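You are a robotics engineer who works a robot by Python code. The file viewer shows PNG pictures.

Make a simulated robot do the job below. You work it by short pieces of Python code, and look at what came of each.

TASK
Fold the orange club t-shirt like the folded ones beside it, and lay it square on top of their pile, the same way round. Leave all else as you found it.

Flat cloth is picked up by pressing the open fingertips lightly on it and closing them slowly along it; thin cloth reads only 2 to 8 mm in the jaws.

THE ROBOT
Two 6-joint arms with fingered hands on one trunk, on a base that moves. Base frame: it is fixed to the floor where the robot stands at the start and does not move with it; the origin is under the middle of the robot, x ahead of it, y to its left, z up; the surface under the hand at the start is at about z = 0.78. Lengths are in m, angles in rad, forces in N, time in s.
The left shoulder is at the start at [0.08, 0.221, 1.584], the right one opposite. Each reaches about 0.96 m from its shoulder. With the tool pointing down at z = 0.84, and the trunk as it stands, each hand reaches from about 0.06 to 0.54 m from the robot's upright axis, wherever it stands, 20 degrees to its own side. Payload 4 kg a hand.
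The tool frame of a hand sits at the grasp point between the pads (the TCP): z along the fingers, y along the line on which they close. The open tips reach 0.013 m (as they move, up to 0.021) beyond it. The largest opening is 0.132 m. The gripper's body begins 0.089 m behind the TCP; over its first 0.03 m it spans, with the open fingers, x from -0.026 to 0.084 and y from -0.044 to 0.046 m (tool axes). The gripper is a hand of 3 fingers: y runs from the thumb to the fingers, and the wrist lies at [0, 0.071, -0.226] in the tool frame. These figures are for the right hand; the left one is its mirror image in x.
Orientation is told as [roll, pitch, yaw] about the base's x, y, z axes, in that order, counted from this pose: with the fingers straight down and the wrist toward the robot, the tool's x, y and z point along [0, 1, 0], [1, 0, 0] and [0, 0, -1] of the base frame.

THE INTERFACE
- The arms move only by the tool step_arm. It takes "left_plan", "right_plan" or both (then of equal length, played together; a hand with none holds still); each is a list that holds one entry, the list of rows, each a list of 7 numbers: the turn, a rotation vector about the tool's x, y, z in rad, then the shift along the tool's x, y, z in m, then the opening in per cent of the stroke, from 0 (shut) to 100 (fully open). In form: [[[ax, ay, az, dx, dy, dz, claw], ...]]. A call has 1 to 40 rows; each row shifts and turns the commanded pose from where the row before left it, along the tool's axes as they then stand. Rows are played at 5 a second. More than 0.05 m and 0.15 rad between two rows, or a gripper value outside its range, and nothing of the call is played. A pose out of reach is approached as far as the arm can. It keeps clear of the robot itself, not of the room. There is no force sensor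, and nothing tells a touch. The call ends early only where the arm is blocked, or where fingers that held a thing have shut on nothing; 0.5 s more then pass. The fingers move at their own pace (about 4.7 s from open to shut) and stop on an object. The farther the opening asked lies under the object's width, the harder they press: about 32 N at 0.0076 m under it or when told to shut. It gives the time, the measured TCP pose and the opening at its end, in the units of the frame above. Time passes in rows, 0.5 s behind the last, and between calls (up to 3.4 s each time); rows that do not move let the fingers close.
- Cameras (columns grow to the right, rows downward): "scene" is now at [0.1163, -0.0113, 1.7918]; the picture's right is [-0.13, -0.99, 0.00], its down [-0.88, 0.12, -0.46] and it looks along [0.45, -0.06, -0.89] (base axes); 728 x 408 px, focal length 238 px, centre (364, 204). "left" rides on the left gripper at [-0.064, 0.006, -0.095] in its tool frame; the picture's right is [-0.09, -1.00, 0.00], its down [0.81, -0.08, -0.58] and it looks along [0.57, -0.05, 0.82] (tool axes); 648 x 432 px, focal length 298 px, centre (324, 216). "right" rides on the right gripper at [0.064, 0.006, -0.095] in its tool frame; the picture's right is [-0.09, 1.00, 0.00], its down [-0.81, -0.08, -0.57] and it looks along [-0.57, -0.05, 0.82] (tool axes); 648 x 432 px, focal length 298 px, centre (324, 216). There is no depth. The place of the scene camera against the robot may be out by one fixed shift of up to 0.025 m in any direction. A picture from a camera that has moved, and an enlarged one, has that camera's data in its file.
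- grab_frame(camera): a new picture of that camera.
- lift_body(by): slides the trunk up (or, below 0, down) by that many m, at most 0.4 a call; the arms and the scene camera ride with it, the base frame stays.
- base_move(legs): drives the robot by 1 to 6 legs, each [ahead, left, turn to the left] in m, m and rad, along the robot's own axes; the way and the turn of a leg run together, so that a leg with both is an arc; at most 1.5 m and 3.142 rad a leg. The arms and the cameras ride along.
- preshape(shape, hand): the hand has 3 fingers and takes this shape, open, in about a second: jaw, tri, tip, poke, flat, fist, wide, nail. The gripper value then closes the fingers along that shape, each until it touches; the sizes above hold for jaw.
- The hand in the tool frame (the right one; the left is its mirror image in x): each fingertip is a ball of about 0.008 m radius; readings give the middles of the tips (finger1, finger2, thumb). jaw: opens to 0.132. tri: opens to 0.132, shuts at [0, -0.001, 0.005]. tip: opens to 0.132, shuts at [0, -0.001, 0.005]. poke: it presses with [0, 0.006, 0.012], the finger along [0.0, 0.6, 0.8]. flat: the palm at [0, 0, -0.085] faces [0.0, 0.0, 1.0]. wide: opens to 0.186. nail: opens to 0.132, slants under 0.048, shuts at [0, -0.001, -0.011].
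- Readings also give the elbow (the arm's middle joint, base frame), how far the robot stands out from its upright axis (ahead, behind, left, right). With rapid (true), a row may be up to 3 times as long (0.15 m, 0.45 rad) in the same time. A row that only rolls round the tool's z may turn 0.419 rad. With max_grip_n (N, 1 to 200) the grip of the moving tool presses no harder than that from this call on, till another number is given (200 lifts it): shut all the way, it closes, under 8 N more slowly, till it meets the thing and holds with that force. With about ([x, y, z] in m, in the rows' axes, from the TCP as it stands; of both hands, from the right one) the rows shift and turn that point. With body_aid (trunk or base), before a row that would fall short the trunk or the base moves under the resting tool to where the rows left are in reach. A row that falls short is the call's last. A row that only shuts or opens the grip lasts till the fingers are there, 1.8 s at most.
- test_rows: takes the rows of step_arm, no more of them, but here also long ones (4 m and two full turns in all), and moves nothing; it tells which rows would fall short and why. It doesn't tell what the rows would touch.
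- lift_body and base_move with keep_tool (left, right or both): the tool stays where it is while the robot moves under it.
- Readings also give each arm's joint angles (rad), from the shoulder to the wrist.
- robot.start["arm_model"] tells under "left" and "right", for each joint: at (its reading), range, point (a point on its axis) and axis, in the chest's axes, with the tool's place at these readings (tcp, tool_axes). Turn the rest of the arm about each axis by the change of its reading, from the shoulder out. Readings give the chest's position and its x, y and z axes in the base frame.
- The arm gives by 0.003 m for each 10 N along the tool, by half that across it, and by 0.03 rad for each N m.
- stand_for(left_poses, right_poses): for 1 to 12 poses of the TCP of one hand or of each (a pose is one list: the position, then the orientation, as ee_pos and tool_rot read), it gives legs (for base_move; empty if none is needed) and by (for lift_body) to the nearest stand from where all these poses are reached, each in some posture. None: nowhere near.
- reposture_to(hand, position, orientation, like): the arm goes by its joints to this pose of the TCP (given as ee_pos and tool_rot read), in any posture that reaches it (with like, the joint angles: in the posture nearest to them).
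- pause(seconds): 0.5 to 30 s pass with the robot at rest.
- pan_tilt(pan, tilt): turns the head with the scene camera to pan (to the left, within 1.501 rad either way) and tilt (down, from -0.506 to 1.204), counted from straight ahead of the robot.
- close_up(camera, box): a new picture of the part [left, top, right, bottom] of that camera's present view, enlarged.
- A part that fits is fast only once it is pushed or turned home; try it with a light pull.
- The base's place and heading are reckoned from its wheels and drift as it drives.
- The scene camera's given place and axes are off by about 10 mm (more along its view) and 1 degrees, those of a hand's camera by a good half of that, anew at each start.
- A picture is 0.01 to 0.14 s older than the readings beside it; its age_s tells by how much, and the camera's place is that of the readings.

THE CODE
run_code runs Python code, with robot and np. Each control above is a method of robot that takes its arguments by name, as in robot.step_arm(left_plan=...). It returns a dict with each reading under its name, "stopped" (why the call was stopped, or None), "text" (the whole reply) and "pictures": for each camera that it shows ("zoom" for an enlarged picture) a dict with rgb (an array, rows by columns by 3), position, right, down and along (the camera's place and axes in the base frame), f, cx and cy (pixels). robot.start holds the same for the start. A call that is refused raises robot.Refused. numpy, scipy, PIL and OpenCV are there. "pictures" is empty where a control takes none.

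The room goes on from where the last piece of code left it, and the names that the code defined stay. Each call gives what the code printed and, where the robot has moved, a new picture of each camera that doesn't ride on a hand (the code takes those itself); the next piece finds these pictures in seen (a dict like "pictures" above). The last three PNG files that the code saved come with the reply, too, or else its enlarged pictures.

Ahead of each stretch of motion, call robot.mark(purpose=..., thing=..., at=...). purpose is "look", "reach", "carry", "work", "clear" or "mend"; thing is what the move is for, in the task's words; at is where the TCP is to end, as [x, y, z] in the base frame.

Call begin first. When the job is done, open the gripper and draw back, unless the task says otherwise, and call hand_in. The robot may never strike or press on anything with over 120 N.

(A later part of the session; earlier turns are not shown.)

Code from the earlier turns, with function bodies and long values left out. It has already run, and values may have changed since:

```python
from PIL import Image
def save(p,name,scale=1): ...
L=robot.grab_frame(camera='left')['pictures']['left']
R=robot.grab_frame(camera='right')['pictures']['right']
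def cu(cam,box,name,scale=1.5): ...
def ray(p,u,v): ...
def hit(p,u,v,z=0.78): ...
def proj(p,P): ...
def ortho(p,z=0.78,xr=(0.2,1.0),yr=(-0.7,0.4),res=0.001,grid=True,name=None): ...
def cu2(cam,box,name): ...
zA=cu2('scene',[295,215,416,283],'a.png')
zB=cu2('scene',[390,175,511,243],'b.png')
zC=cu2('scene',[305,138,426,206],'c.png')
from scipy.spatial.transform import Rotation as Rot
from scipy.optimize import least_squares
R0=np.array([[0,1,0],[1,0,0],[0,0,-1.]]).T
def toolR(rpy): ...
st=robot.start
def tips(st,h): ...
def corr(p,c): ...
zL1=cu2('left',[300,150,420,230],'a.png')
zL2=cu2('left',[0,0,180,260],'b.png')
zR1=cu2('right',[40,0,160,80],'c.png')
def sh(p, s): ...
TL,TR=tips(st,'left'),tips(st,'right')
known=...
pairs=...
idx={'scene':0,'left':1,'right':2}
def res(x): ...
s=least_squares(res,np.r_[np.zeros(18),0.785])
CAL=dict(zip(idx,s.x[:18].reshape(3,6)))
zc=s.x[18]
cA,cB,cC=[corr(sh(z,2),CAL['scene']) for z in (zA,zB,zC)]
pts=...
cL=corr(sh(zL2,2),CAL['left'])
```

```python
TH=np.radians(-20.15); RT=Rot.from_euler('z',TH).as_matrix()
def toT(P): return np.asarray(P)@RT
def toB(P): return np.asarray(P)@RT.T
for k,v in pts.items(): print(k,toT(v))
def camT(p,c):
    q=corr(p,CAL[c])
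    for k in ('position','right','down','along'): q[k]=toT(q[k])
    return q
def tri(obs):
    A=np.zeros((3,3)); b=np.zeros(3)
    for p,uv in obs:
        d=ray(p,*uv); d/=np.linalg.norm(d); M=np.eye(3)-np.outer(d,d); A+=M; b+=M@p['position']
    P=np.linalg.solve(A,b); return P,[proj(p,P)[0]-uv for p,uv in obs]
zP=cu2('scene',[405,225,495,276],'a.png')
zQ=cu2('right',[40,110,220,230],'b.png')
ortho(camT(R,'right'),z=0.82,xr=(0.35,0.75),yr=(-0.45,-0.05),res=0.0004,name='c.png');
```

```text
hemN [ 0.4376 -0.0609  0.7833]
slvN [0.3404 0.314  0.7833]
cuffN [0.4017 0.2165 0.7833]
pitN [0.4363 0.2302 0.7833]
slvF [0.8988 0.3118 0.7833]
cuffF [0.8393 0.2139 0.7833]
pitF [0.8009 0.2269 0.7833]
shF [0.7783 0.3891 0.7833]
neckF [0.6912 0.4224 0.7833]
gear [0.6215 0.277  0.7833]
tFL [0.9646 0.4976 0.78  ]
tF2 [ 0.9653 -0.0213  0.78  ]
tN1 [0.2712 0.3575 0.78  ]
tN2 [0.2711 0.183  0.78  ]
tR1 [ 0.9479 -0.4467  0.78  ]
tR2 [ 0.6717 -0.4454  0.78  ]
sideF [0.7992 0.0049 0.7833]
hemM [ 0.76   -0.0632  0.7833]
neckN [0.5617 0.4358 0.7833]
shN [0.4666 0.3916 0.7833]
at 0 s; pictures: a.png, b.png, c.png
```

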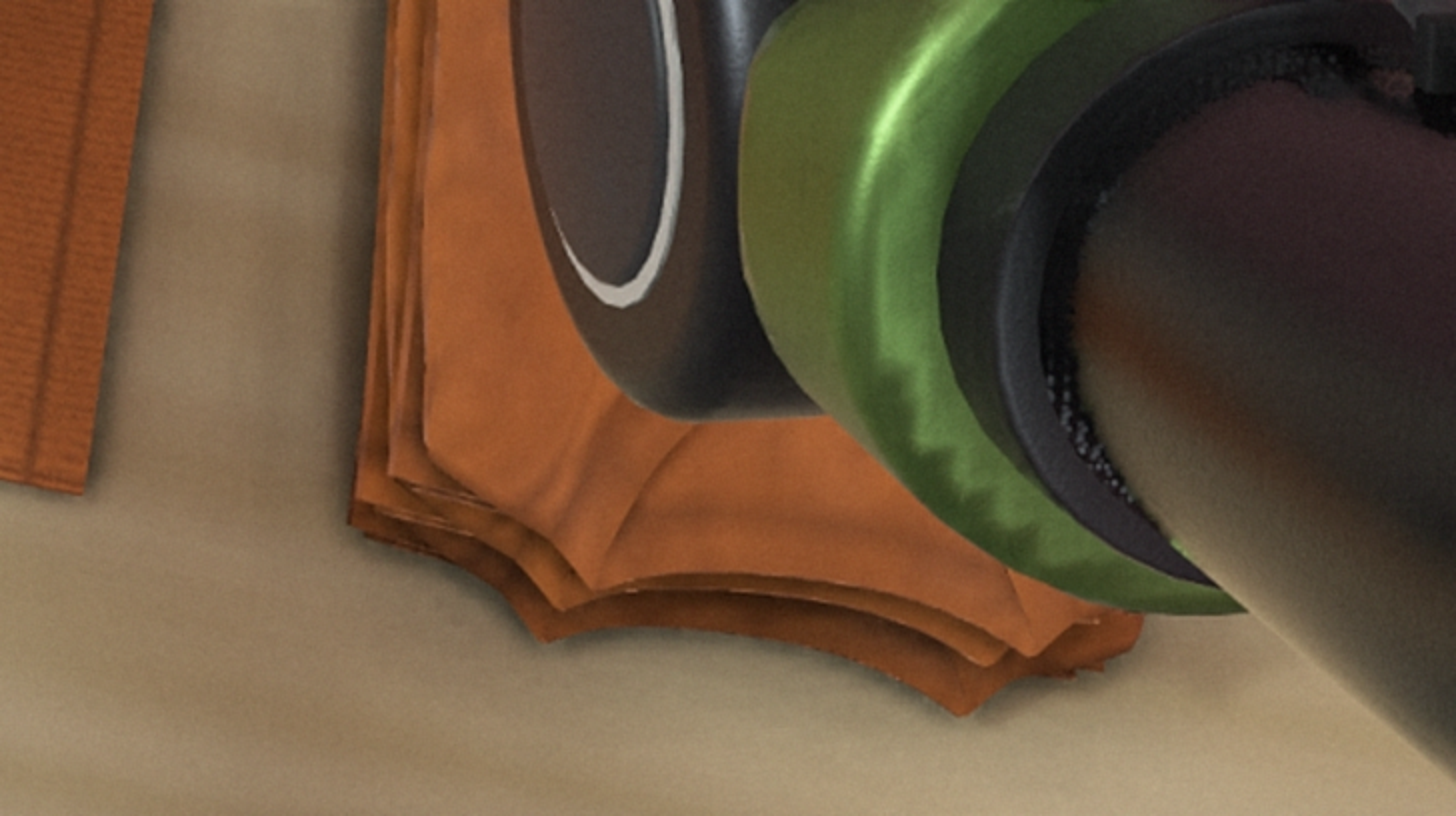

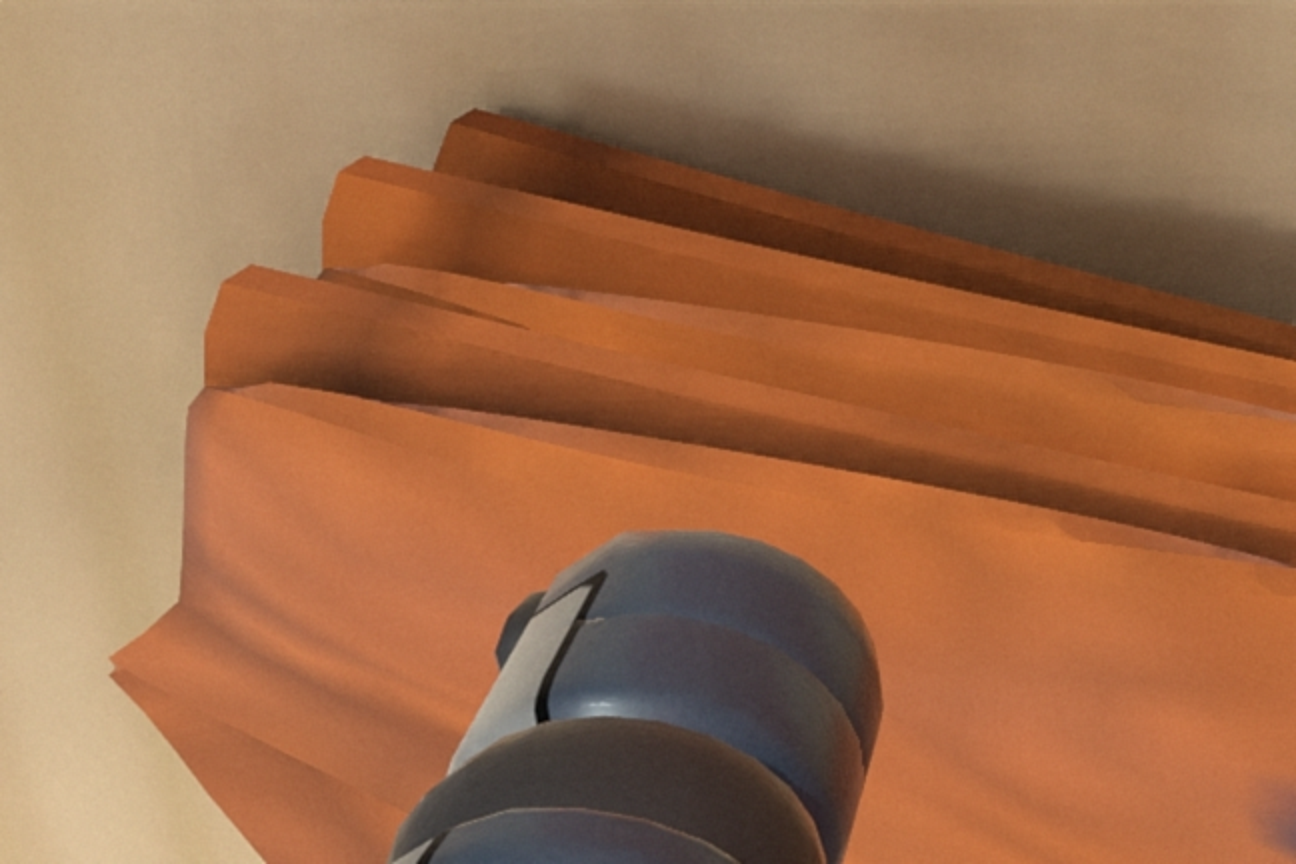

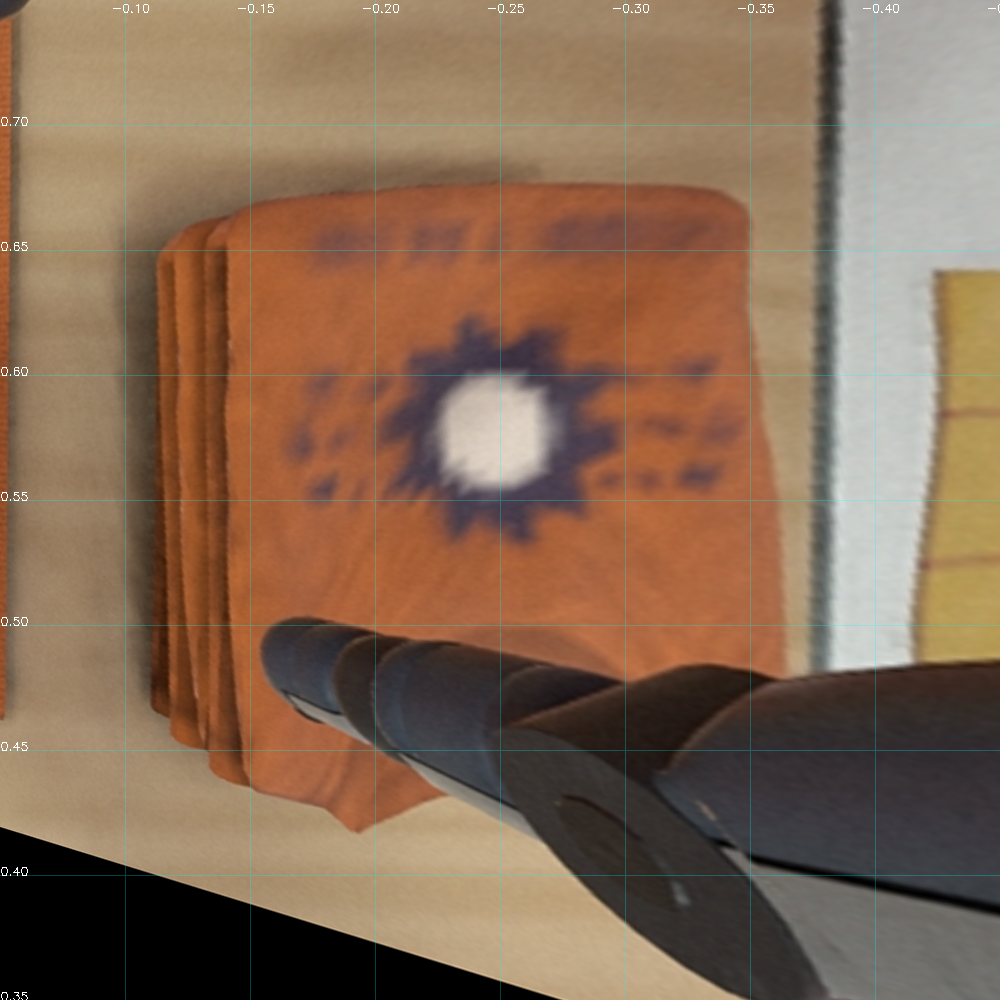

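```python
cP=camT(sh(zP,2),'scene'); cQ=camT(sh(zQ,2),'right')
print(tri([(cP,(598,590)),(cQ,(112,665))]))
print(tri([(cP,(428,455)),(cQ,(190,405))]))
print(tri([(cP,(390,478)),(cQ,(225,275))]))
print(tri([(cP,(355,500)),(cQ,(345,165))]))
print(tri([(cP,(349,522)),(cQ,(460,115))]))
for z in (0.81,0.82,0.83): print(z,hit(cP,598,590,z),hit(cP,1032,656,z))
print(hit(cP,545,641,.79),hit(cP,962,716,.79),hit(cP,349,522,.785),hit(cP,1140,645,.785))
AM=st['arm_model']
def fk(h,q,full=False):
    m=AM[h]; Rm=np.eye(3); t=np.zeros(3); P=[]
    for i in range(7):
        if i==2: continue
        a=np.array(m['axis'][i]); a=a/np.linalg.norm(a); p=np.array(m['point'][i]); P.append(Rm@p+t)
        Ri=Rot.from_rotvec(a*(q[i]-m['at'][i])).as_matrix()
        t=Rm@(p-Ri@p)+t; Rm=Rm@Ri
    pos=Rm@np.array(m['tcp'])+t; Rt=Rm@np.array(m['tool_axes']).T
    return (pos,Rt,P) if full else (pos,Rt)
J=[0,1,3,4,5,6]
def ik(h,pos,Rt,q0):
    q0=np.array(q0,float); rg=np.array(AM[h]['range'])[J]
    def f(x):
        q=q0.copy(); q[J]=x; p,Rr=fk(h,q); return np.r_[p-pos,0.3*Rot.from_matrix(Rr@Rt.T).as_rotvec()]
    s=least_squares(f,np.clip(q0[J],rg[:,0]+1e-4,rg[:,1]-1e-4),bounds=(rg[:,0],rg[:,1]),xtol=1e-6,ftol=1e-6,max_nfev=40)
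    q=q0.copy(); q[J]=s.x; return q,np.linalg.norm(s.fun)
for h in('left','right'):
    p,Rt=fk(h,st[h+'_joint angles']); print(p+st['chest position'],st[h+'_ee_pos'])
# reach straight ahead of the left shoulder
for cz in (1.584,1.45,1.35,1.25):
  for name,rpy in (('yaw0',[0,0,0]),('yaw0 tilt fwd',[0,-0.5,0]),('yaw180',[0,0,np.pi]),('yaw-90',[0,0,-np.pi/2]),('yaw90',[0,0,np.pi/2])):
    for z in (0.79,1.2):
        ok=[]
        for x in np.arange(0.2,1.0,0.05):
            best=9
            for q0 in ([0,0.3,0,1,0,-1.9,0],[0,0.3,0,1,0,-.8,2.8],[0,0.3,0,1,0,-.8,-2.8]):
                q,e=ik('left',np.array([x,0.2,z-cz]),toolR(rpy),q0); best=min(best,e)
                if best<0.002: break
            if best<0.002: ok.append(round(x,2))
        print(cz,name,z,(ok[0],ok[-1],len(ok)) if ok else None)
```

```text
(array([ 0.4257, -0.1845,  0.8293]), [array([-4.2739,  1.8138]), array([4.122 , 8.7311])])
(array([ 0.4488, -0.139 ,  0.839 ]), [array([0.1742, 0.1564]), array([-0.6099, -1.403 ])])
(array([ 0.445 , -0.1323,  0.8259]), [array([-1.4084,  0.5726]), array([1.0189, 2.764 ])])
(array([ 0.4442, -0.1281,  0.8052]), [array([-0.1281,  0.2578]), array([-0.2349, -0.5249])])
(array([ 0.4442, -0.1301,  0.785 ]), [array([-2.3864,  0.7063]), array([1.4914, 4.9064])])
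0.81 [ 0.4324 -0.1901  0.81  ] [ 0.4388 -0.2982  0.81  ]
0.82 [ 0.4292 -0.1877  0.82  ] [ 0.4356 -0.2947  0.82  ]
0.83 [ 0.4261 -0.1853  0.83  ] [ 0.4324 -0.2912  0.83  ]
[ 0.4222 -0.1825  0.79  ] [ 0.4257 -0.2881  0.79  ] [ 0.4444 -0.1306  0.785 ] [ 0.4556 -0.3342  0.785 ]
[0.4704 0.1406 0.8818] [0.4708, 0.1402, 0.8791]
[ 0.5539 -0.2706  0.9355] [0.5552, -0.2703, 0.9323]
1.584 yaw0 0.79 (np.float64(0.2), np.float64(0.45), 6)
1.584 yaw0 1.2 None
1.584 yaw0 tilt fwd 0.79 (np.float64(0.2), np.float64(0.55), 8)
1.584 yaw0 tilt fwd 1.2 (np.float64(0.8), np.float64(0.8), 1)
1.584 yaw180 0.79 (np.float64(0.2), np.float64(0.55), 8)
1.584 yaw180 1.2 None
1.584 yaw-90 0.79 (np.float64(0.2), np.float64(0.5), 7)
1.584 yaw-90 1.2 (np.float64(0.65), np.float64(0.75), 3)
1.584 yaw90 0.79 (np.float64(0.2), np.float64(0.5), 7)
1.584 yaw90 1.2 (np.float64(0.65), np.float64(0.75), 3)
1.45 yaw0 0.79 (np.float64(0.55), np.float64(0.55), 1)
1.45 yaw0 1.2 None
1.45 yaw0 tilt fwd 0.79 (np.float64(0.2), np.float64(0.7), 11)
1.45 yaw0 tilt fwd 1.2 None
1.45 yaw180 0.79 (np.float64(0.2), np.float64(0.35), 4)
1.45 yaw180 1.2 None
1.45 yaw-90 0.79 (np.float64(0.2), np.float64(0.6), 9)
1.45 yaw-90 1.2 (np.float64(0.75), np.float64(0.75), 1)
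1.45 yaw90 0.79 (np.float64(0.2), np.float64(0.65), 10)
1.45 yaw90 1.2 (np.float64(0.75), np.float64(0.75), 1)
1.35 yaw0 0.79 None
1.35 yaw0 1.2 None
1.35 yaw0 tilt fwd 0.79 (np.float64(0.2), np.float64(0.75), 11)
1.35 yaw0 tilt fwd 1.2 None
1.35 yaw180 0.79 (np.float64(0.2), np.float64(0.3), 3)
1.35 yaw180 1.2 None
1.35 yaw-90 0.79 (np.float64(0.25), np.float64(0.7), 10)
1.35 yaw-90 1.2 None
1.35 yaw90 0.79 (np.float64(0.2), np.float64(0.7), 11)
1.35 yaw90 1.2 None
1.25 yaw0 0.79 None
1.25 yaw0 1.2 None
1.25 yaw0 tilt fwd 0.79 (np.float64(0.75), np.float64(0.8), 2)
1.25 yaw0 tilt fwd 1.2 None
1.25 yaw180 0.79 (np.float64(0.3), np.float64(0.3), 1)
1.25 yaw180 1.2 None
1.25 yaw-90 0.79 (np.float64(0.6), np.float64(0.75), 4)
1.25 yaw-90 1.2 None
1.25 yaw90 0.79 (np.float64(0.5), np.float64(0.75), 6)
1.25 yaw90 1.2 None
at 0 s; pictures: none, as the robot has not moved
```

```python
z1=cu('scene',[260,250,540,408],'a.png'); z2=cu('left',[430,0,648,150],'b.png')
S=st['pictures']['scene']; cS=corr(S,CAL['scene'])
for z in (0.2,0.3): print(z,hit(cS,378,309,z),hit(cS,378,373,z),hit(cS,330,350,z),hit(cS,423,360,z))
print('leg',toT(hit(camT(sh(zA,2),'scene'),195,795,0)@RT.T))
def Ry(p): return toolR([0,p,0])
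for cz in (1.584,1.52,1.46):
    print('chest',cz)
    for z in (0.79,0.9,1.0,1.1,1.18):
        line=''
        for x in np.arange(0.15,0.8,0.05):
            best=None
            for p in (0,.15,.3,.45,.6,.8,1.0,1.2,1.5):
                q,e=ik('left',np.array([x,0.22,z-cz]),Ry(-p),[0,0.1,0,1.3,0,-1.5,0])
                if e<0.001: best=p;break
            line+=' %.2f:%s'%(x,'----' if best is None else '%.2f'%best)
        print(z,line)
```

```text
0.2 [ 0.2404 -0.064   0.2   ] [-0.0784 -0.0131  0.2   ] [0.0638 0.2425 0.2   ] [-0.0514 -0.272   0.2   ]
0.3 [ 0.2337 -0.06    0.3   ] [-0.065  -0.0123  0.3   ] [0.0682 0.2273 0.3   ] [-0.0397 -0.255   0.3   ]
leg [0.3394 0.5327 0.    ]
chest 1.584
0.79  0.15:0.00 0.20:0.00 0.25:0.00 0.30:0.00 0.35:0.00 0.40:0.00 0.45:0.15 0.50:0.30 0.55:0.45 0.60:0.80 0.65:---- 0.70:---- 0.75:----
0.9  0.15:0.00 0.20:0.15 0.25:0.15 0.30:0.15 0.35:0.15 0.40:0.15 0.45:0.15 0.50:0.00 0.55:0.00 0.60:0.15 0.65:0.45 0.70:0.60 0.75:----
1.0  0.15:0.30 0.20:0.30 0.25:0.45 0.30:0.45 0.35:0.45 0.40:0.45 0.45:0.45 0.50:0.45 0.55:0.45 0.60:0.45 0.65:0.15 0.70:0.30 0.75:0.60
1.1  0.15:---- 0.20:---- 0.25:0.60 0.30:0.60 0.35:0.80 0.40:0.80 0.45:0.80 0.50:0.80 0.55:0.80 0.60:0.80 0.65:0.60 0.70:0.60 0.75:0.30
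1.18  0.15:---- 0.20:---- 0.25:---- 0.30:1.50 0.35:1.50 0.40:1.00 0.45:1.00 0.50:1.00 0.55:1.00 0.60:1.00 0.65:1.00 0.70:0.80 0.75:0.80
chest 1.52
0.79  0.15:0.00 0.20:0.00 0.25:0.00 0.30:0.00 0.35:0.00 0.40:0.00 0.45:0.00 0.50:0.00 0.55:0.15 0.60:0.30 0.65:0.60 0.70:---- 0.75:----
0.9  0.15:0.15 0.20:0.30 0.25:0.30 0.30:0.30 0.35:0.45 0.40:0.45 0.45:0.45 0.50:0.45 0.55:0.30 0.60:0.00 0.65:0.30 0.70:0.45 0.75:0.80
1.0  0.15:0.45 0.20:0.45 0.25:0.60 0.30:0.60 0.35:0.60 0.40:0.60 0.45:0.80 0.50:0.80 0.55:0.60 0.60:0.60 0.65:0.60 0.70:0.15 0.75:0.45
1.1  0.15:---- 0.20:---- 0.25:---- 0.30:1.50 0.35:1.20 0.40:1.00 0.45:1.00 0.50:1.00 0.55:1.00 0.60:1.00 0.65:0.80 0.70:0.80 0.75:0.60
1.18  0.15:---- 0.20:---- 0.25:---- 0.30:---- 0.35:---- 0.40:---- 0.45:1.50 0.50:1.20 0.55:1.20 0.60:1.20 0.65:1.00 0.70:1.00 0.75:0.15
chest 1.46
0.79  0.15:0.15 0.20:0.15 0.25:0.15 0.30:0.30 0.35:0.30 0.40:0.30 0.45:0.30 0.50:0.15 0.55:0.00 0.60:0.15 0.65:0.30 0.70:0.60 0.75:1.00
0.9  0.15:0.30 0.20:0.45 0.25:0.45 0.30:0.45 0.35:0.60 0.40:0.60 0.45:0.60 0.50:0.60 0.55:0.60 0.60:0.45 0.65:0.30 0.70:0.30 0.75:0.45
1.0  0.15:---- 0.20:---- 0.25:1.00 0.30:1.00 0.35:0.80 0.40:0.80 0.45:0.80 0.50:0.80 0.55:0.80 0.60:0.80 0.65:0.80 0.70:0.60 0.75:0.30
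1.1  0.15:---- 0.20:---- 0.25:---- 0.30:---- 0.35:1.50 0.40:1.50 0.45:1.00 0.50:1.00 0.55:1.00 0.60:1.00 0.65:1.00 0.70:1.00 0.75:0.80
1.18  0.15:---- 0.20:---- 0.25:---- 0.30:---- 0.35:---- 0.40:---- 0.45:---- 0.50:1.50 0.55:1.20 0.60:1.20 0.65:1.20 0.70:1.20 0.75:1.00
at 0 s; pictures: a.png, b.png
```

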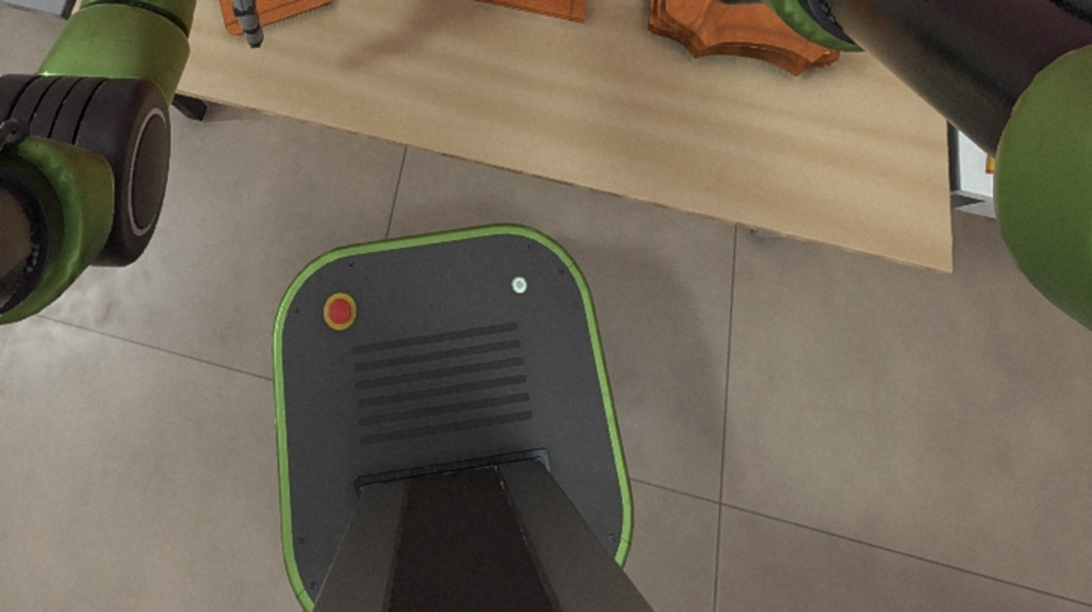

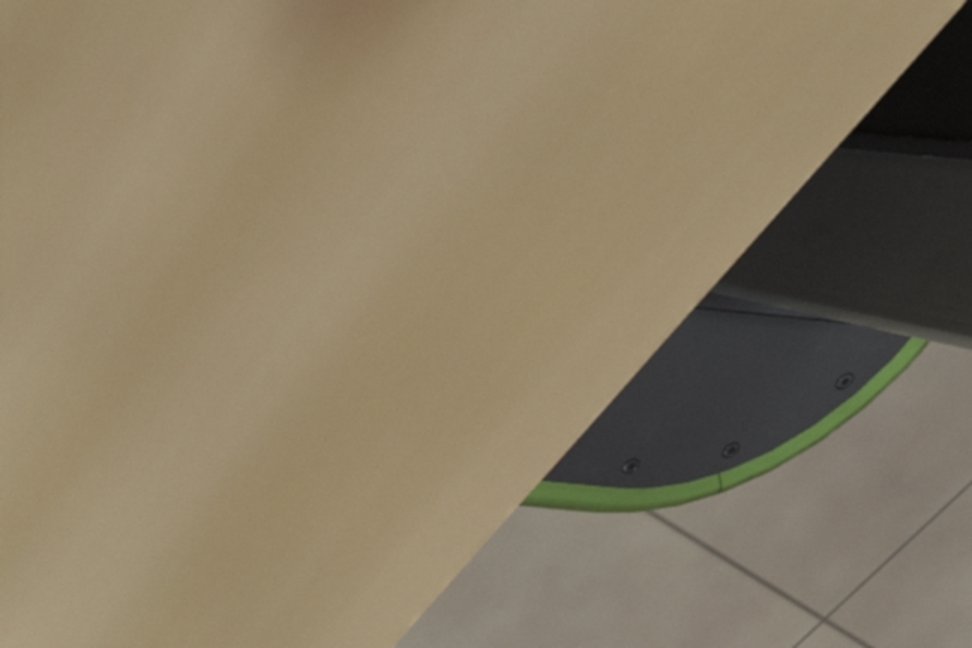

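```python
zF1=cu2('scene',[440,290,500,324],'a.png'); zF2=cu2('scene',[285,260,345,294],'b.png')
cz1=camT(sh(z1,1.5),'scene')
for z in (0,0.04): print(hit(cz1,762,235,z),hit(cz1,200,115,z))
u0,v0=0.19,0.13
for cz in (1.53,1.515,1.50,1.485):
    out=[]
    for h,v in(('left',0.385),('right',-0.037)):
        for (u,z,p) in ((0.722,0.793,0),(0.722,0.82,0),(0.75,1.19,1.2),(0.40,0.80,0),(0.37,0.80,0)):
            q,e=ik(h,np.array([u-u0-0.0046,v-v0,z-cz-0.003]),Ry(-p),[0,0.1,0,1.3,0,-1.5,0]); out.append('%.3f/%.2f/%.2f'%(e,q[3],q[5]))
    print(cz,out)
```

```text
[ 0.3681 -0.5006  0.    ] [0.3492 0.5391 0.    ]
[ 0.3627 -0.4884  0.04  ] [0.3442 0.5281 0.04  ]
1.53 ['0.011/0.21/-1.58', '0.000/0.46/-1.76', '0.000/2.32/-1.74', '0.000/1.63/-1.93', '0.000/1.68/-1.90', '0.012/0.21/-1.58', '0.000/0.43/-1.74', '0.000/2.32/-1.74', '0.000/1.63/-1.92', '0.000/1.67/-1.89']
1.515 ['0.002/0.21/-1.61', '0.000/0.63/-1.86', '0.000/2.35/-1.79', '0.000/1.69/-1.97', '0.000/1.73/-1.94', '0.003/0.21/-1.61', '0.000/0.61/-1.85', '0.000/2.34/-1.79', '0.000/1.68/-1.96', '0.000/1.73/-1.93']
1.5 ['0.000/0.50/-1.78', '0.000/0.75/-1.94', '0.000/2.37/-1.84', '0.001/1.75/-2.01', '0.000/1.79/-1.98', '0.000/0.47/-1.77', '0.000/0.73/-1.93', '0.000/2.37/-1.84', '0.000/1.74/-2.00', '0.000/1.78/-1.97']
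1.485 ['0.000/0.65/-1.88', '0.000/0.84/-2.01', '0.000/2.40/-1.89', '0.010/1.80/-2.01', '0.003/1.84/-2.01', '0.000/0.64/-1.87', '0.000/0.83/-2.00', '0.000/2.39/-1.89', '0.008/1.79/-2.01', '0.000/1.84/-2.01']
at 0 s; pictures: a.png, b.png
```

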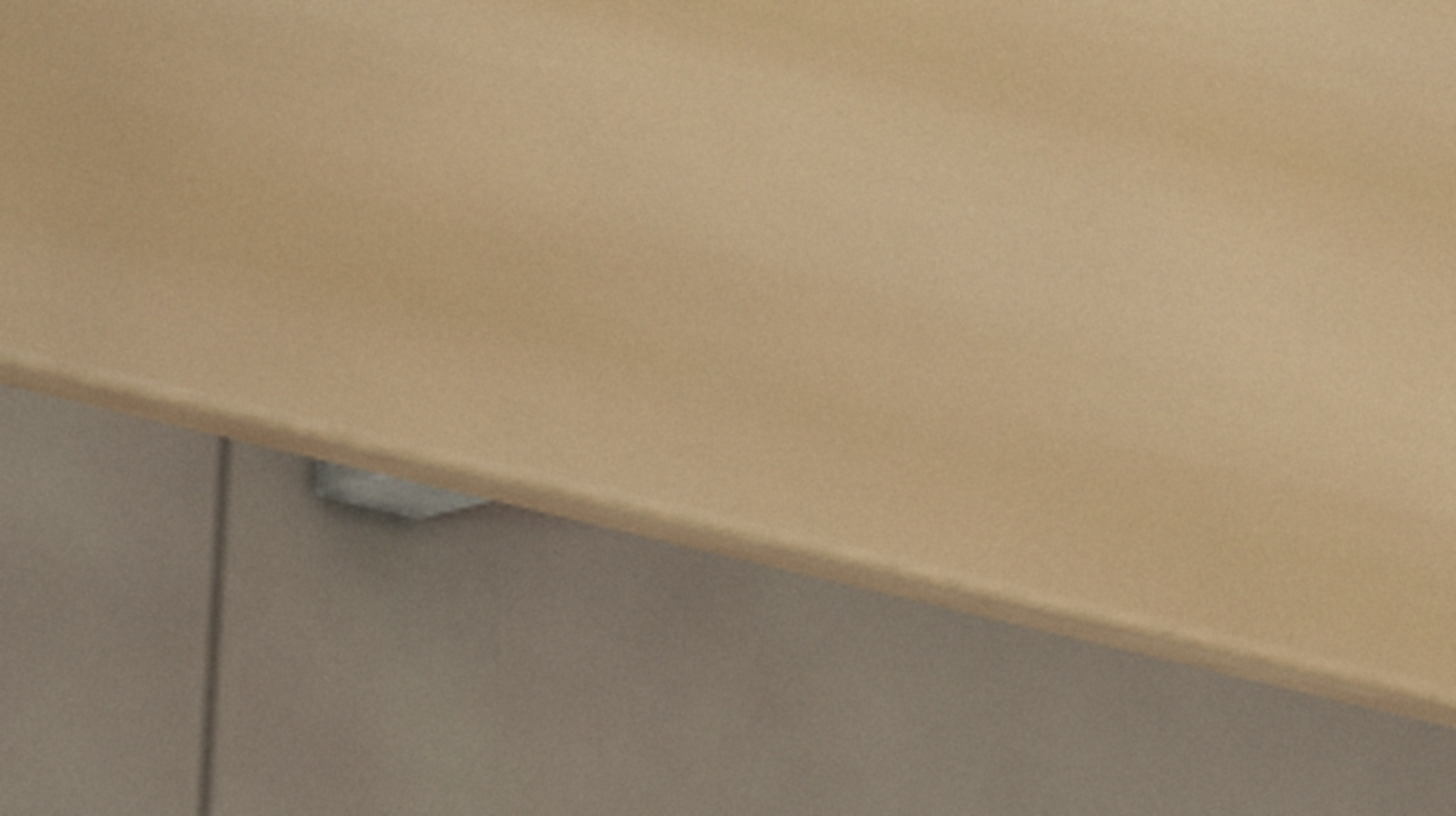

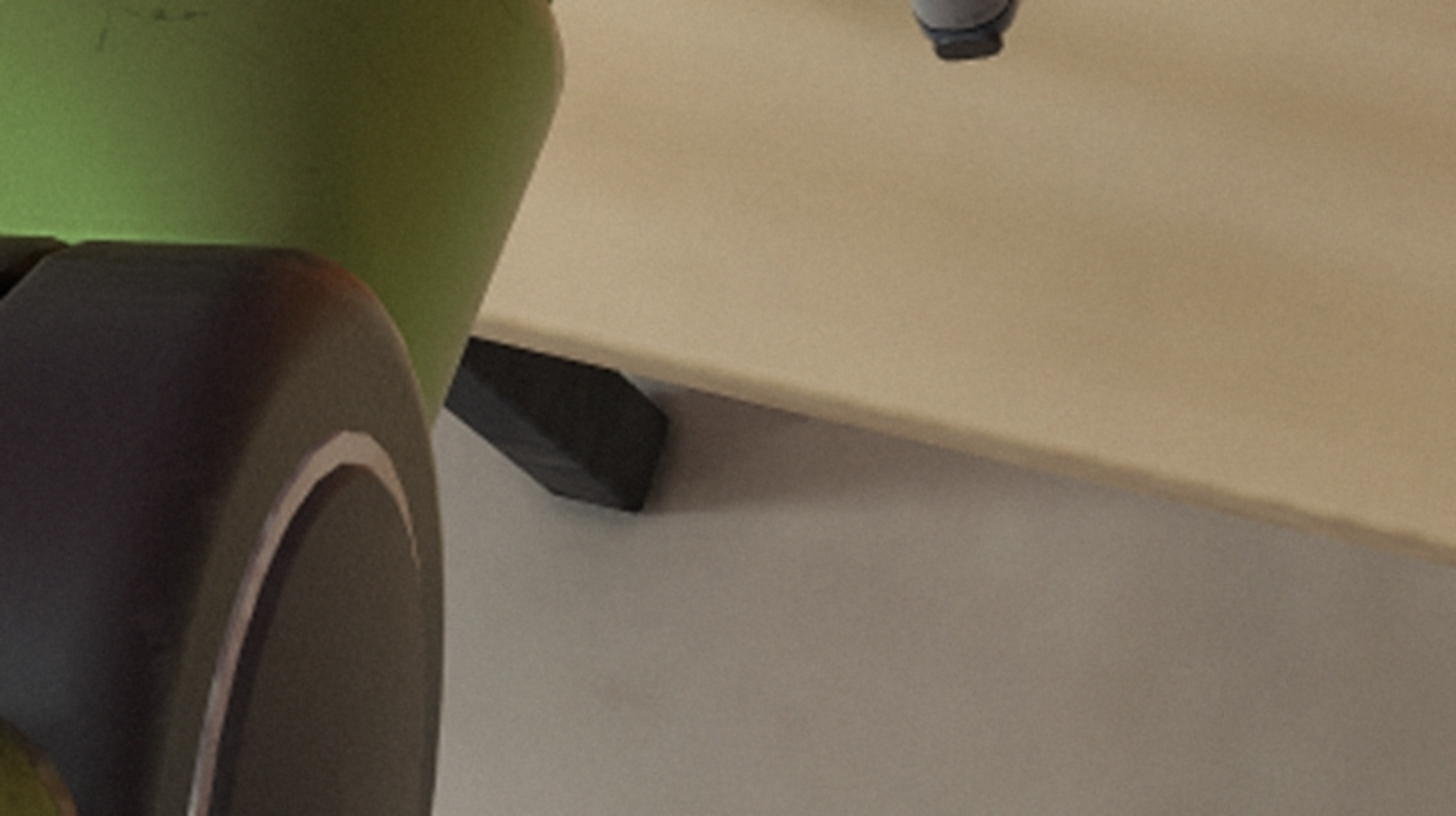

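```python
cur=dict(st)
def upd(r):
    for k,v in r.items():
        if k!='pictures': cur[k]=v
    return r
def pose(h): return toT(cur[h+'_ee_pos']), RT.T@toolR(cur[h+'_tool_rot'])
def baseT():
    x,y,a=cur['robot x, y, heading']; return np.r_[toT([x,y,0])[:2],a-TH]
def rpyT(R): return Rot.from_matrix(R@R0.T).as_euler('xyz')
def show(r=None):
    if r is not None: print('stopped:',r['stopped'],'clock',r['clock'])
    for h in('left','right'):
        p,Rr=pose(h); print(h,p,rpyT(Rr),'w',cur[h+'_width'],'q',cur[h+'_joint angles']); print('   tips',np.array(cur[h+'_fingertips']).ravel())
    print('base',baseT(),'chest',cur['chest position'][2])
def leg_to(u,v,a):
    b=baseT(); d=Rot.from_euler('z',-b[2]).apply([u-b[0],v-b[1],0])[:2]; t=a-b[2]
    V=np.eye(2) if abs(t)<1e-4 else np.array([[np.sin(t),-(1-np.cos(t))],[1-np.cos(t),np.sin(t)]])/t
    return [float(x) for x in np.r_[np.linalg.solve(V,d),t]]
def mark(purpose,thing,atT): robot.mark(purpose=purpose,thing=thing,at=[float(x) for x in toB(atT)])
SH='orange club t-shirt'
lg=leg_to(0.20,0.14,0); print(lg)
mark('reach',SH,[0.722,0.385,0.80])
r=upd(robot.base_move(legs=[lg])); show(r); print(r['text'][:300])
```

```text
[0.2228597141043831, 0.10408629945307352, -0.3496838442768574]
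stopped: None clock 2.6
left [0.68   0.2848 0.8786] [ 0.      0.004  -0.0043] w 0.132 q [-0.173, 0.302, 0.0, 0.988, 0.12, -1.977, 0.182]
   tips [-0.0123  0.0745  0.0048  0.0116  0.0748  0.0048 -0.0003 -0.0748  0.0037]
right [ 0.7627 -0.1258  0.9317] [ 0.      0.004  -0.0043] w 0.132 q [0.091, 0.534, 0.0, 0.789, -0.065, -2.018, -0.096]
   tips [ 0.0123  0.0741  0.0049 -0.0117  0.0748  0.0048  0.0001 -0.0745  0.004 ]
base [ 0.2084  0.1492 -0.0043] chest 1.5841
clock: 2.6
left_ee_pos: [0.7365, 0.0331, 0.8786]
left_tool_rot: [0.0, 0.004, -0.356]
left_width: 0.132
left_shape: jaw
left_fingertips: [[-0.0123, 0.0745, 0.0048], [0.0116, 0.0748, 0.0048], [-0.0003, -0.0748, 0.0037]]
left_joint angles: [-0.173, 0.302, 0.0, 0.988, 0.12, -1.977, 0.182]
left_elbow: [0
at 3 s; pictures: scene
```

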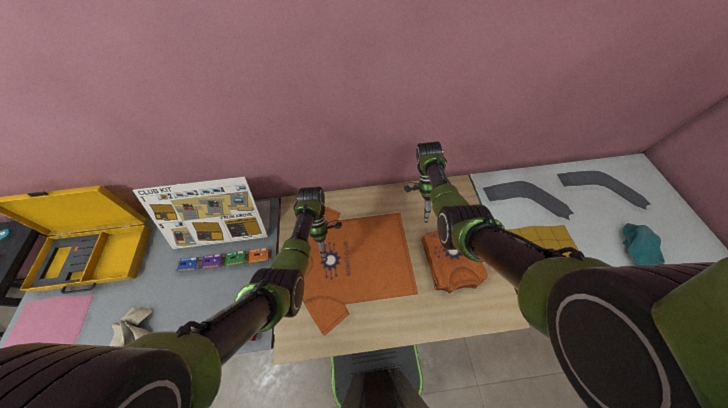

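```python
def scn(box=None):
    if box is None: return camT(robot.grab_frame(camera='scene')['pictures']['scene'],'scene')
    return camT(robot.close_up(camera='scene',box=box)['pictures']['zoom'],'scene')
def hc(h): return camT(robot.grab_frame(camera=h)['pictures'][h],h)
S1=scn([270,190,510,350])
ortho(S1,z=0.783,xr=(0.22,1.0),yr=(-0.5,0.55),res=0.0008,name='a.png')
P1=scn([410,225,500,300]); ortho(P1,z=0.835,xr=(0.38,0.72),yr=(-0.42,-0.06),res=0.0004,name='b.png')
L1=hc('left'); save(L1,'c.png',1.5)
```

```text
at 3 s; pictures: a.png, b.png, c.png
```

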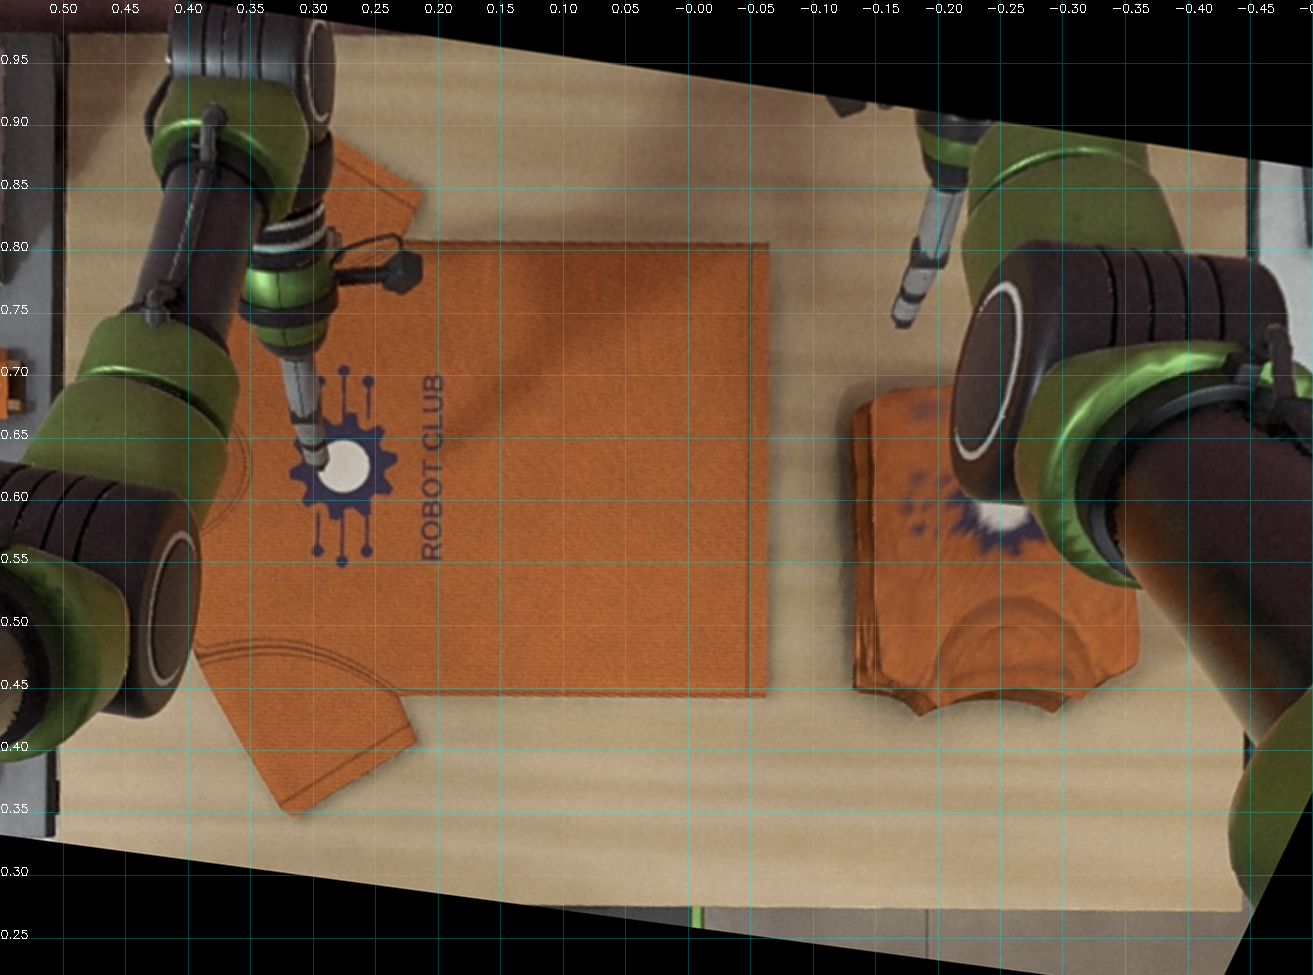

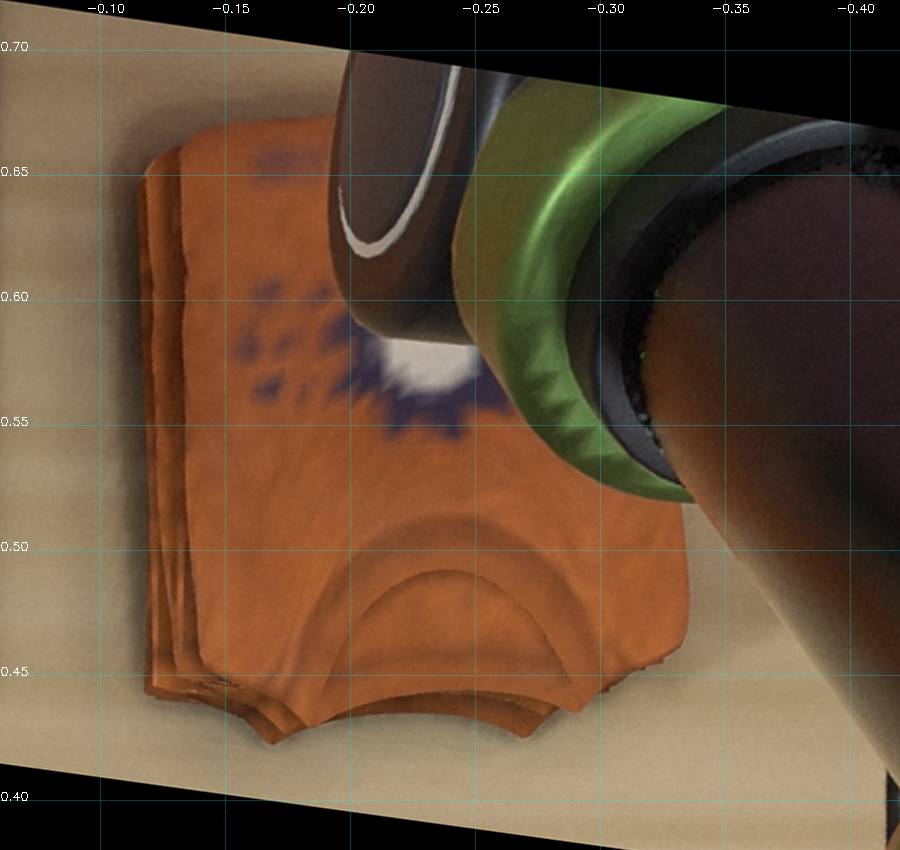

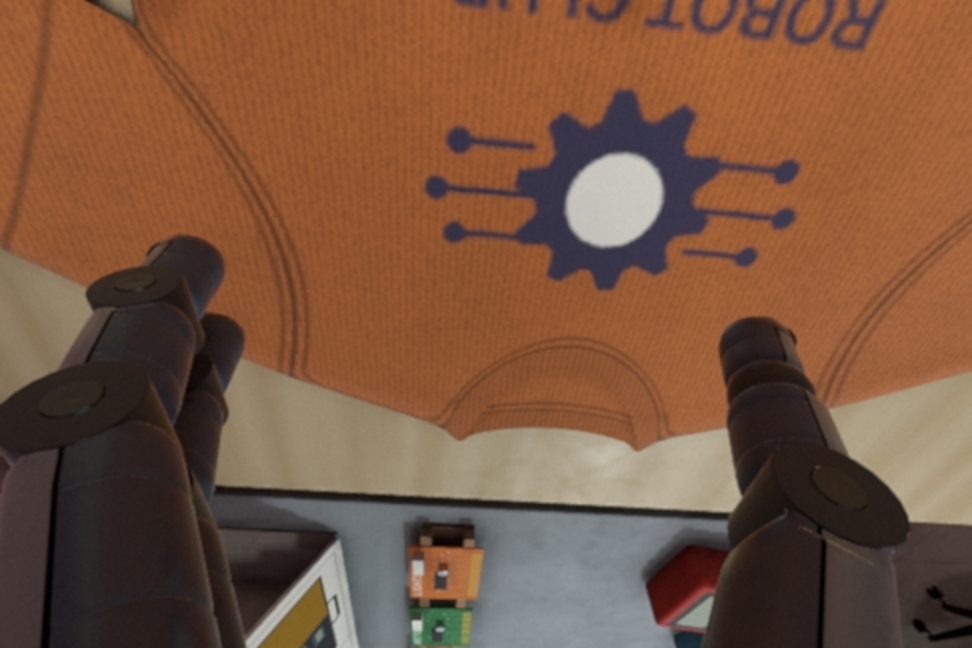

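```python
zz=cu2('left',[280,210,460,330],'a.png')
ortho(L1,z=0.783,xr=(0.42,0.92),yr=(0.15,0.55),res=0.0005,name='b.png')
R1=hc('right'); ortho(R1,z=0.835,xr=(0.38,0.82),yr=(-0.42,-0.02),res=0.0005,name='c.png');
```

```text
at 3 s; pictures: a.png, b.png, c.png
```

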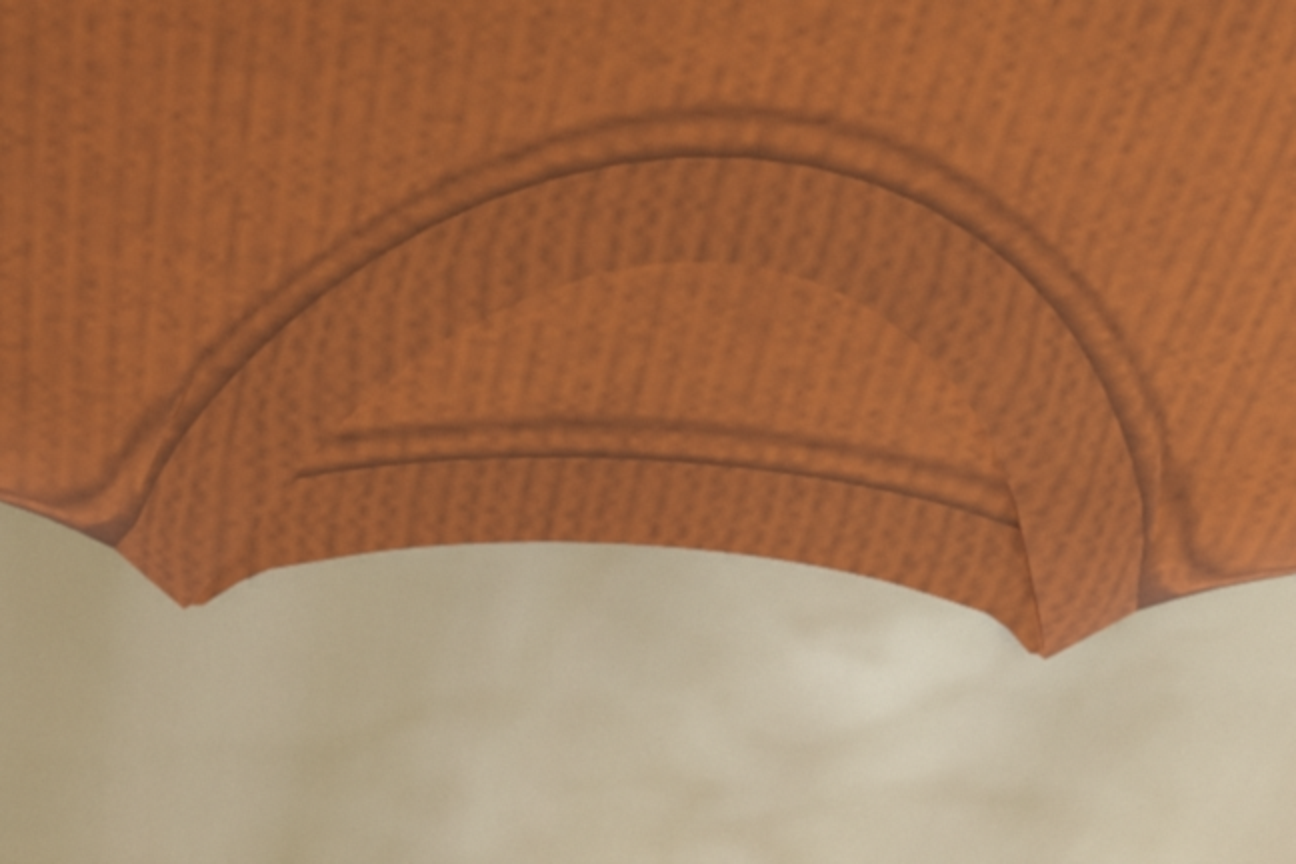

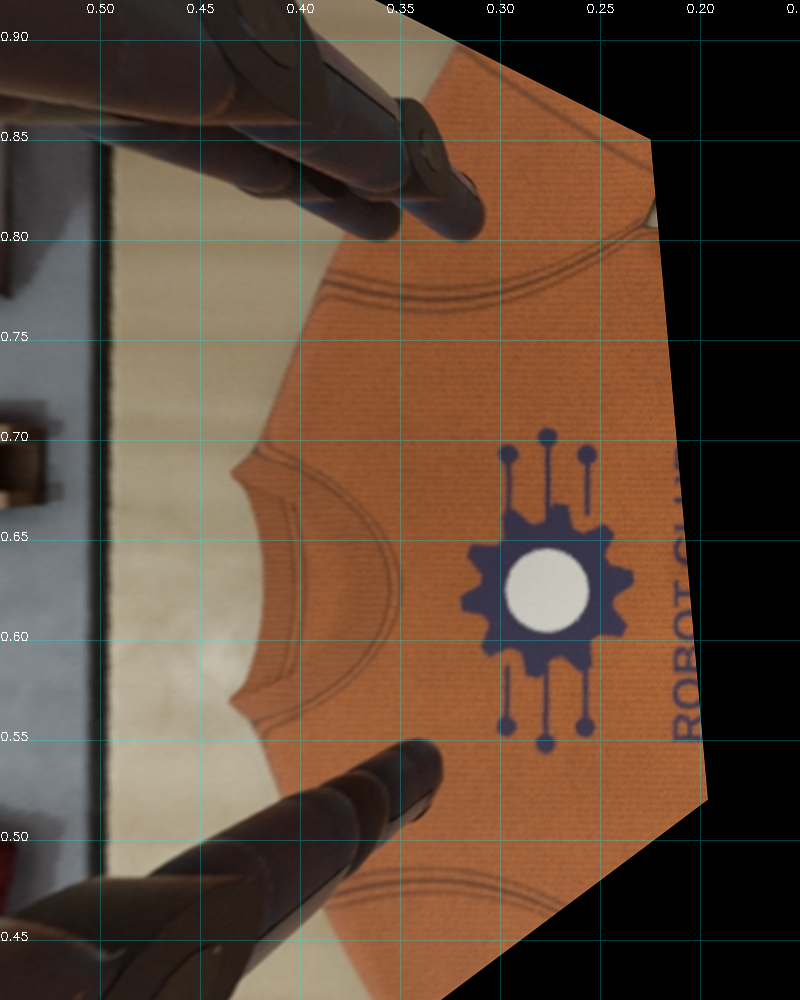

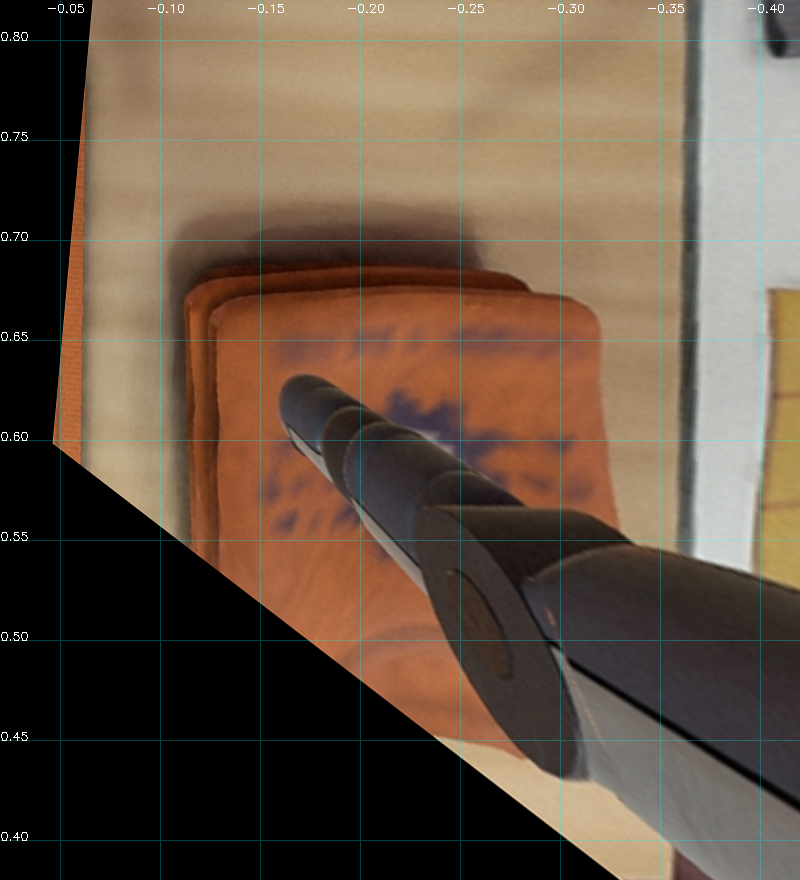

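```python
from scipy.spatial.transform import Slerp
from scipy.interpolate import PchipInterpolator
def ease(n,k=0.25):
    t=(np.arange(n)+0.5)/n; w=np.minimum(1,np.minimum(t,1-t)/k); w=np.sin(w*np.pi/2); return np.cumsum(w)/w.sum()
def path(h,keys,n,ts=None,k=0.25,start=None,g0=None):
    """keys: (pos, rpy in table axes, grip %) ; smooth curve from the present pose"""
    p0,Rr=start if start is not None else pose(h)
    P=np.array([p0]+[q[0] for q in keys],float); Rs=[Rr]+[toolR(q[1]) if np.ndim(q[1])==1 else q[1] for q in keys]
    G=[keys[0][2] if g0 is None else g0]+[q[2] for q in keys]
    if ts is None:
        d=np.linalg.norm(np.diff(P,axis=0),axis=1)+1e-4; ts=np.r_[0,np.cumsum(d)]/d.sum()
    else: ts=np.r_[0,ts]/ts[-1]
    s=np.clip(ease(n,k) if k>0 else np.arange(1,n+1)/n,0,1); ts[-1]=1
    return list(zip(PchipInterpolator(ts,P)(s),Slerp(ts,Rot.from_matrix(Rs))(s).as_matrix(),np.interp(s,ts,G)))
def rows(h,pl,start=None):
    p,Rr=start if start is not None else pose(h); out=[]
    for q,Rq,g in pl:
        out.append([float(x) for x in np.r_[Rot.from_matrix(Rr.T@Rq).as_rotvec(),Rr.T@(q-p),np.clip(g,0,100)]]); p,Rr=q,Rq
    return out
def chestT(b=None,cz=None):
    if b is None and cz is None: return toT(cur['chest position']), RT.T@np.array(cur['chest axes']).T
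    b=baseT() if b is None else b; cz=cur['chest position'][2] if cz is None else cz
    Rb=Rot.from_euler('z',b[2]).as_matrix(); return np.r_[b[0],b[1],cz]+Rb@[0.005,0,0], Rb@Rot.from_euler('y',0.003).as_matrix()
def chk(h,pl,b=None,cz=None,q0=None,verbose=False):
    c,Rc=chestT(b,cz); q=np.array(cur[h+'_joint angles'] if q0 is None else q0,float); Q=[];E=[]
    for p,Rq,g in pl:
        q,e=ik(h,Rc.T@(p-c)+[0,0,0.003],Rc.T@Rq,q); Q.append(q); E.append(e)
        if verbose: print(p,q[J],round(e,4))
    Q=np.array(Q); print(h,'err',round(max(E),4),'at',int(np.argmax(E)),'qmin',Q.min(0)[J].round(2),'qmax',Q.max(0)[J].round(2),'step',np.abs(np.diff(Q,axis=0)).max().round(2) if len(Q)>1 else 0)
    return Q
def plans(pl,pr,sl=None,sr=None):
    kw={}
    if pl: kw['left_plan']=[rows('left',pl,sl)]
    if pr: kw['right_plan']=[rows('right',pr,sr)]
    return kw
def test(pl=None,pr=None):
    r=robot.test_rows(**plans(pl,pr)); print(r['text'][:700])
CMD={}
def go(pl=None,pr=None,sl=None,sr=None,**kw):
    r=upd(robot.step_arm(**plans(pl,pr,sl,sr),**kw)); show(r)
    for h,p in(('left',pl),('right',pr)):
        if p: CMD[h]=p[-1][:2]; print(h,'meas-cmd',pose(h)[0]-p[-1][0])
    return r
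UF=0.7275
pl=path('left',[([UF,0.382,0.888],[0,0,0],40)],12); pr=path('right',[([UF,-0.038,0.888],[0,0,0],40)],12)
chk('left',pl); chk('right',pr); test(pl,pr)
```

```text
left err 0.0 at 9 qmin [-0.17  0.31  0.8  -0.02 -1.98 -0.03] qmax [ 0.03  0.45  0.97  0.12 -1.94  0.17] step 0.02
right err 0.0011 at 0 qmin [-0.08  0.46  0.76 -0.06 -2.01 -0.09] qmax [ 0.09  0.55  0.79  0.05 -1.93  0.07] step 0.02
every row is in reach
left fingertips at the last pose, as now bent (base frame): [[0.878, 0.072, 0.885], [0.886, 0.095, 0.885], [0.742, 0.135, 0.886]]
right fingertips at the last pose, as now bent (base frame): [[0.741, -0.299, 0.885], [0.733, -0.322, 0.885], [0.597, -0.26, 0.886]]
at 3 s; pictures: scene
```

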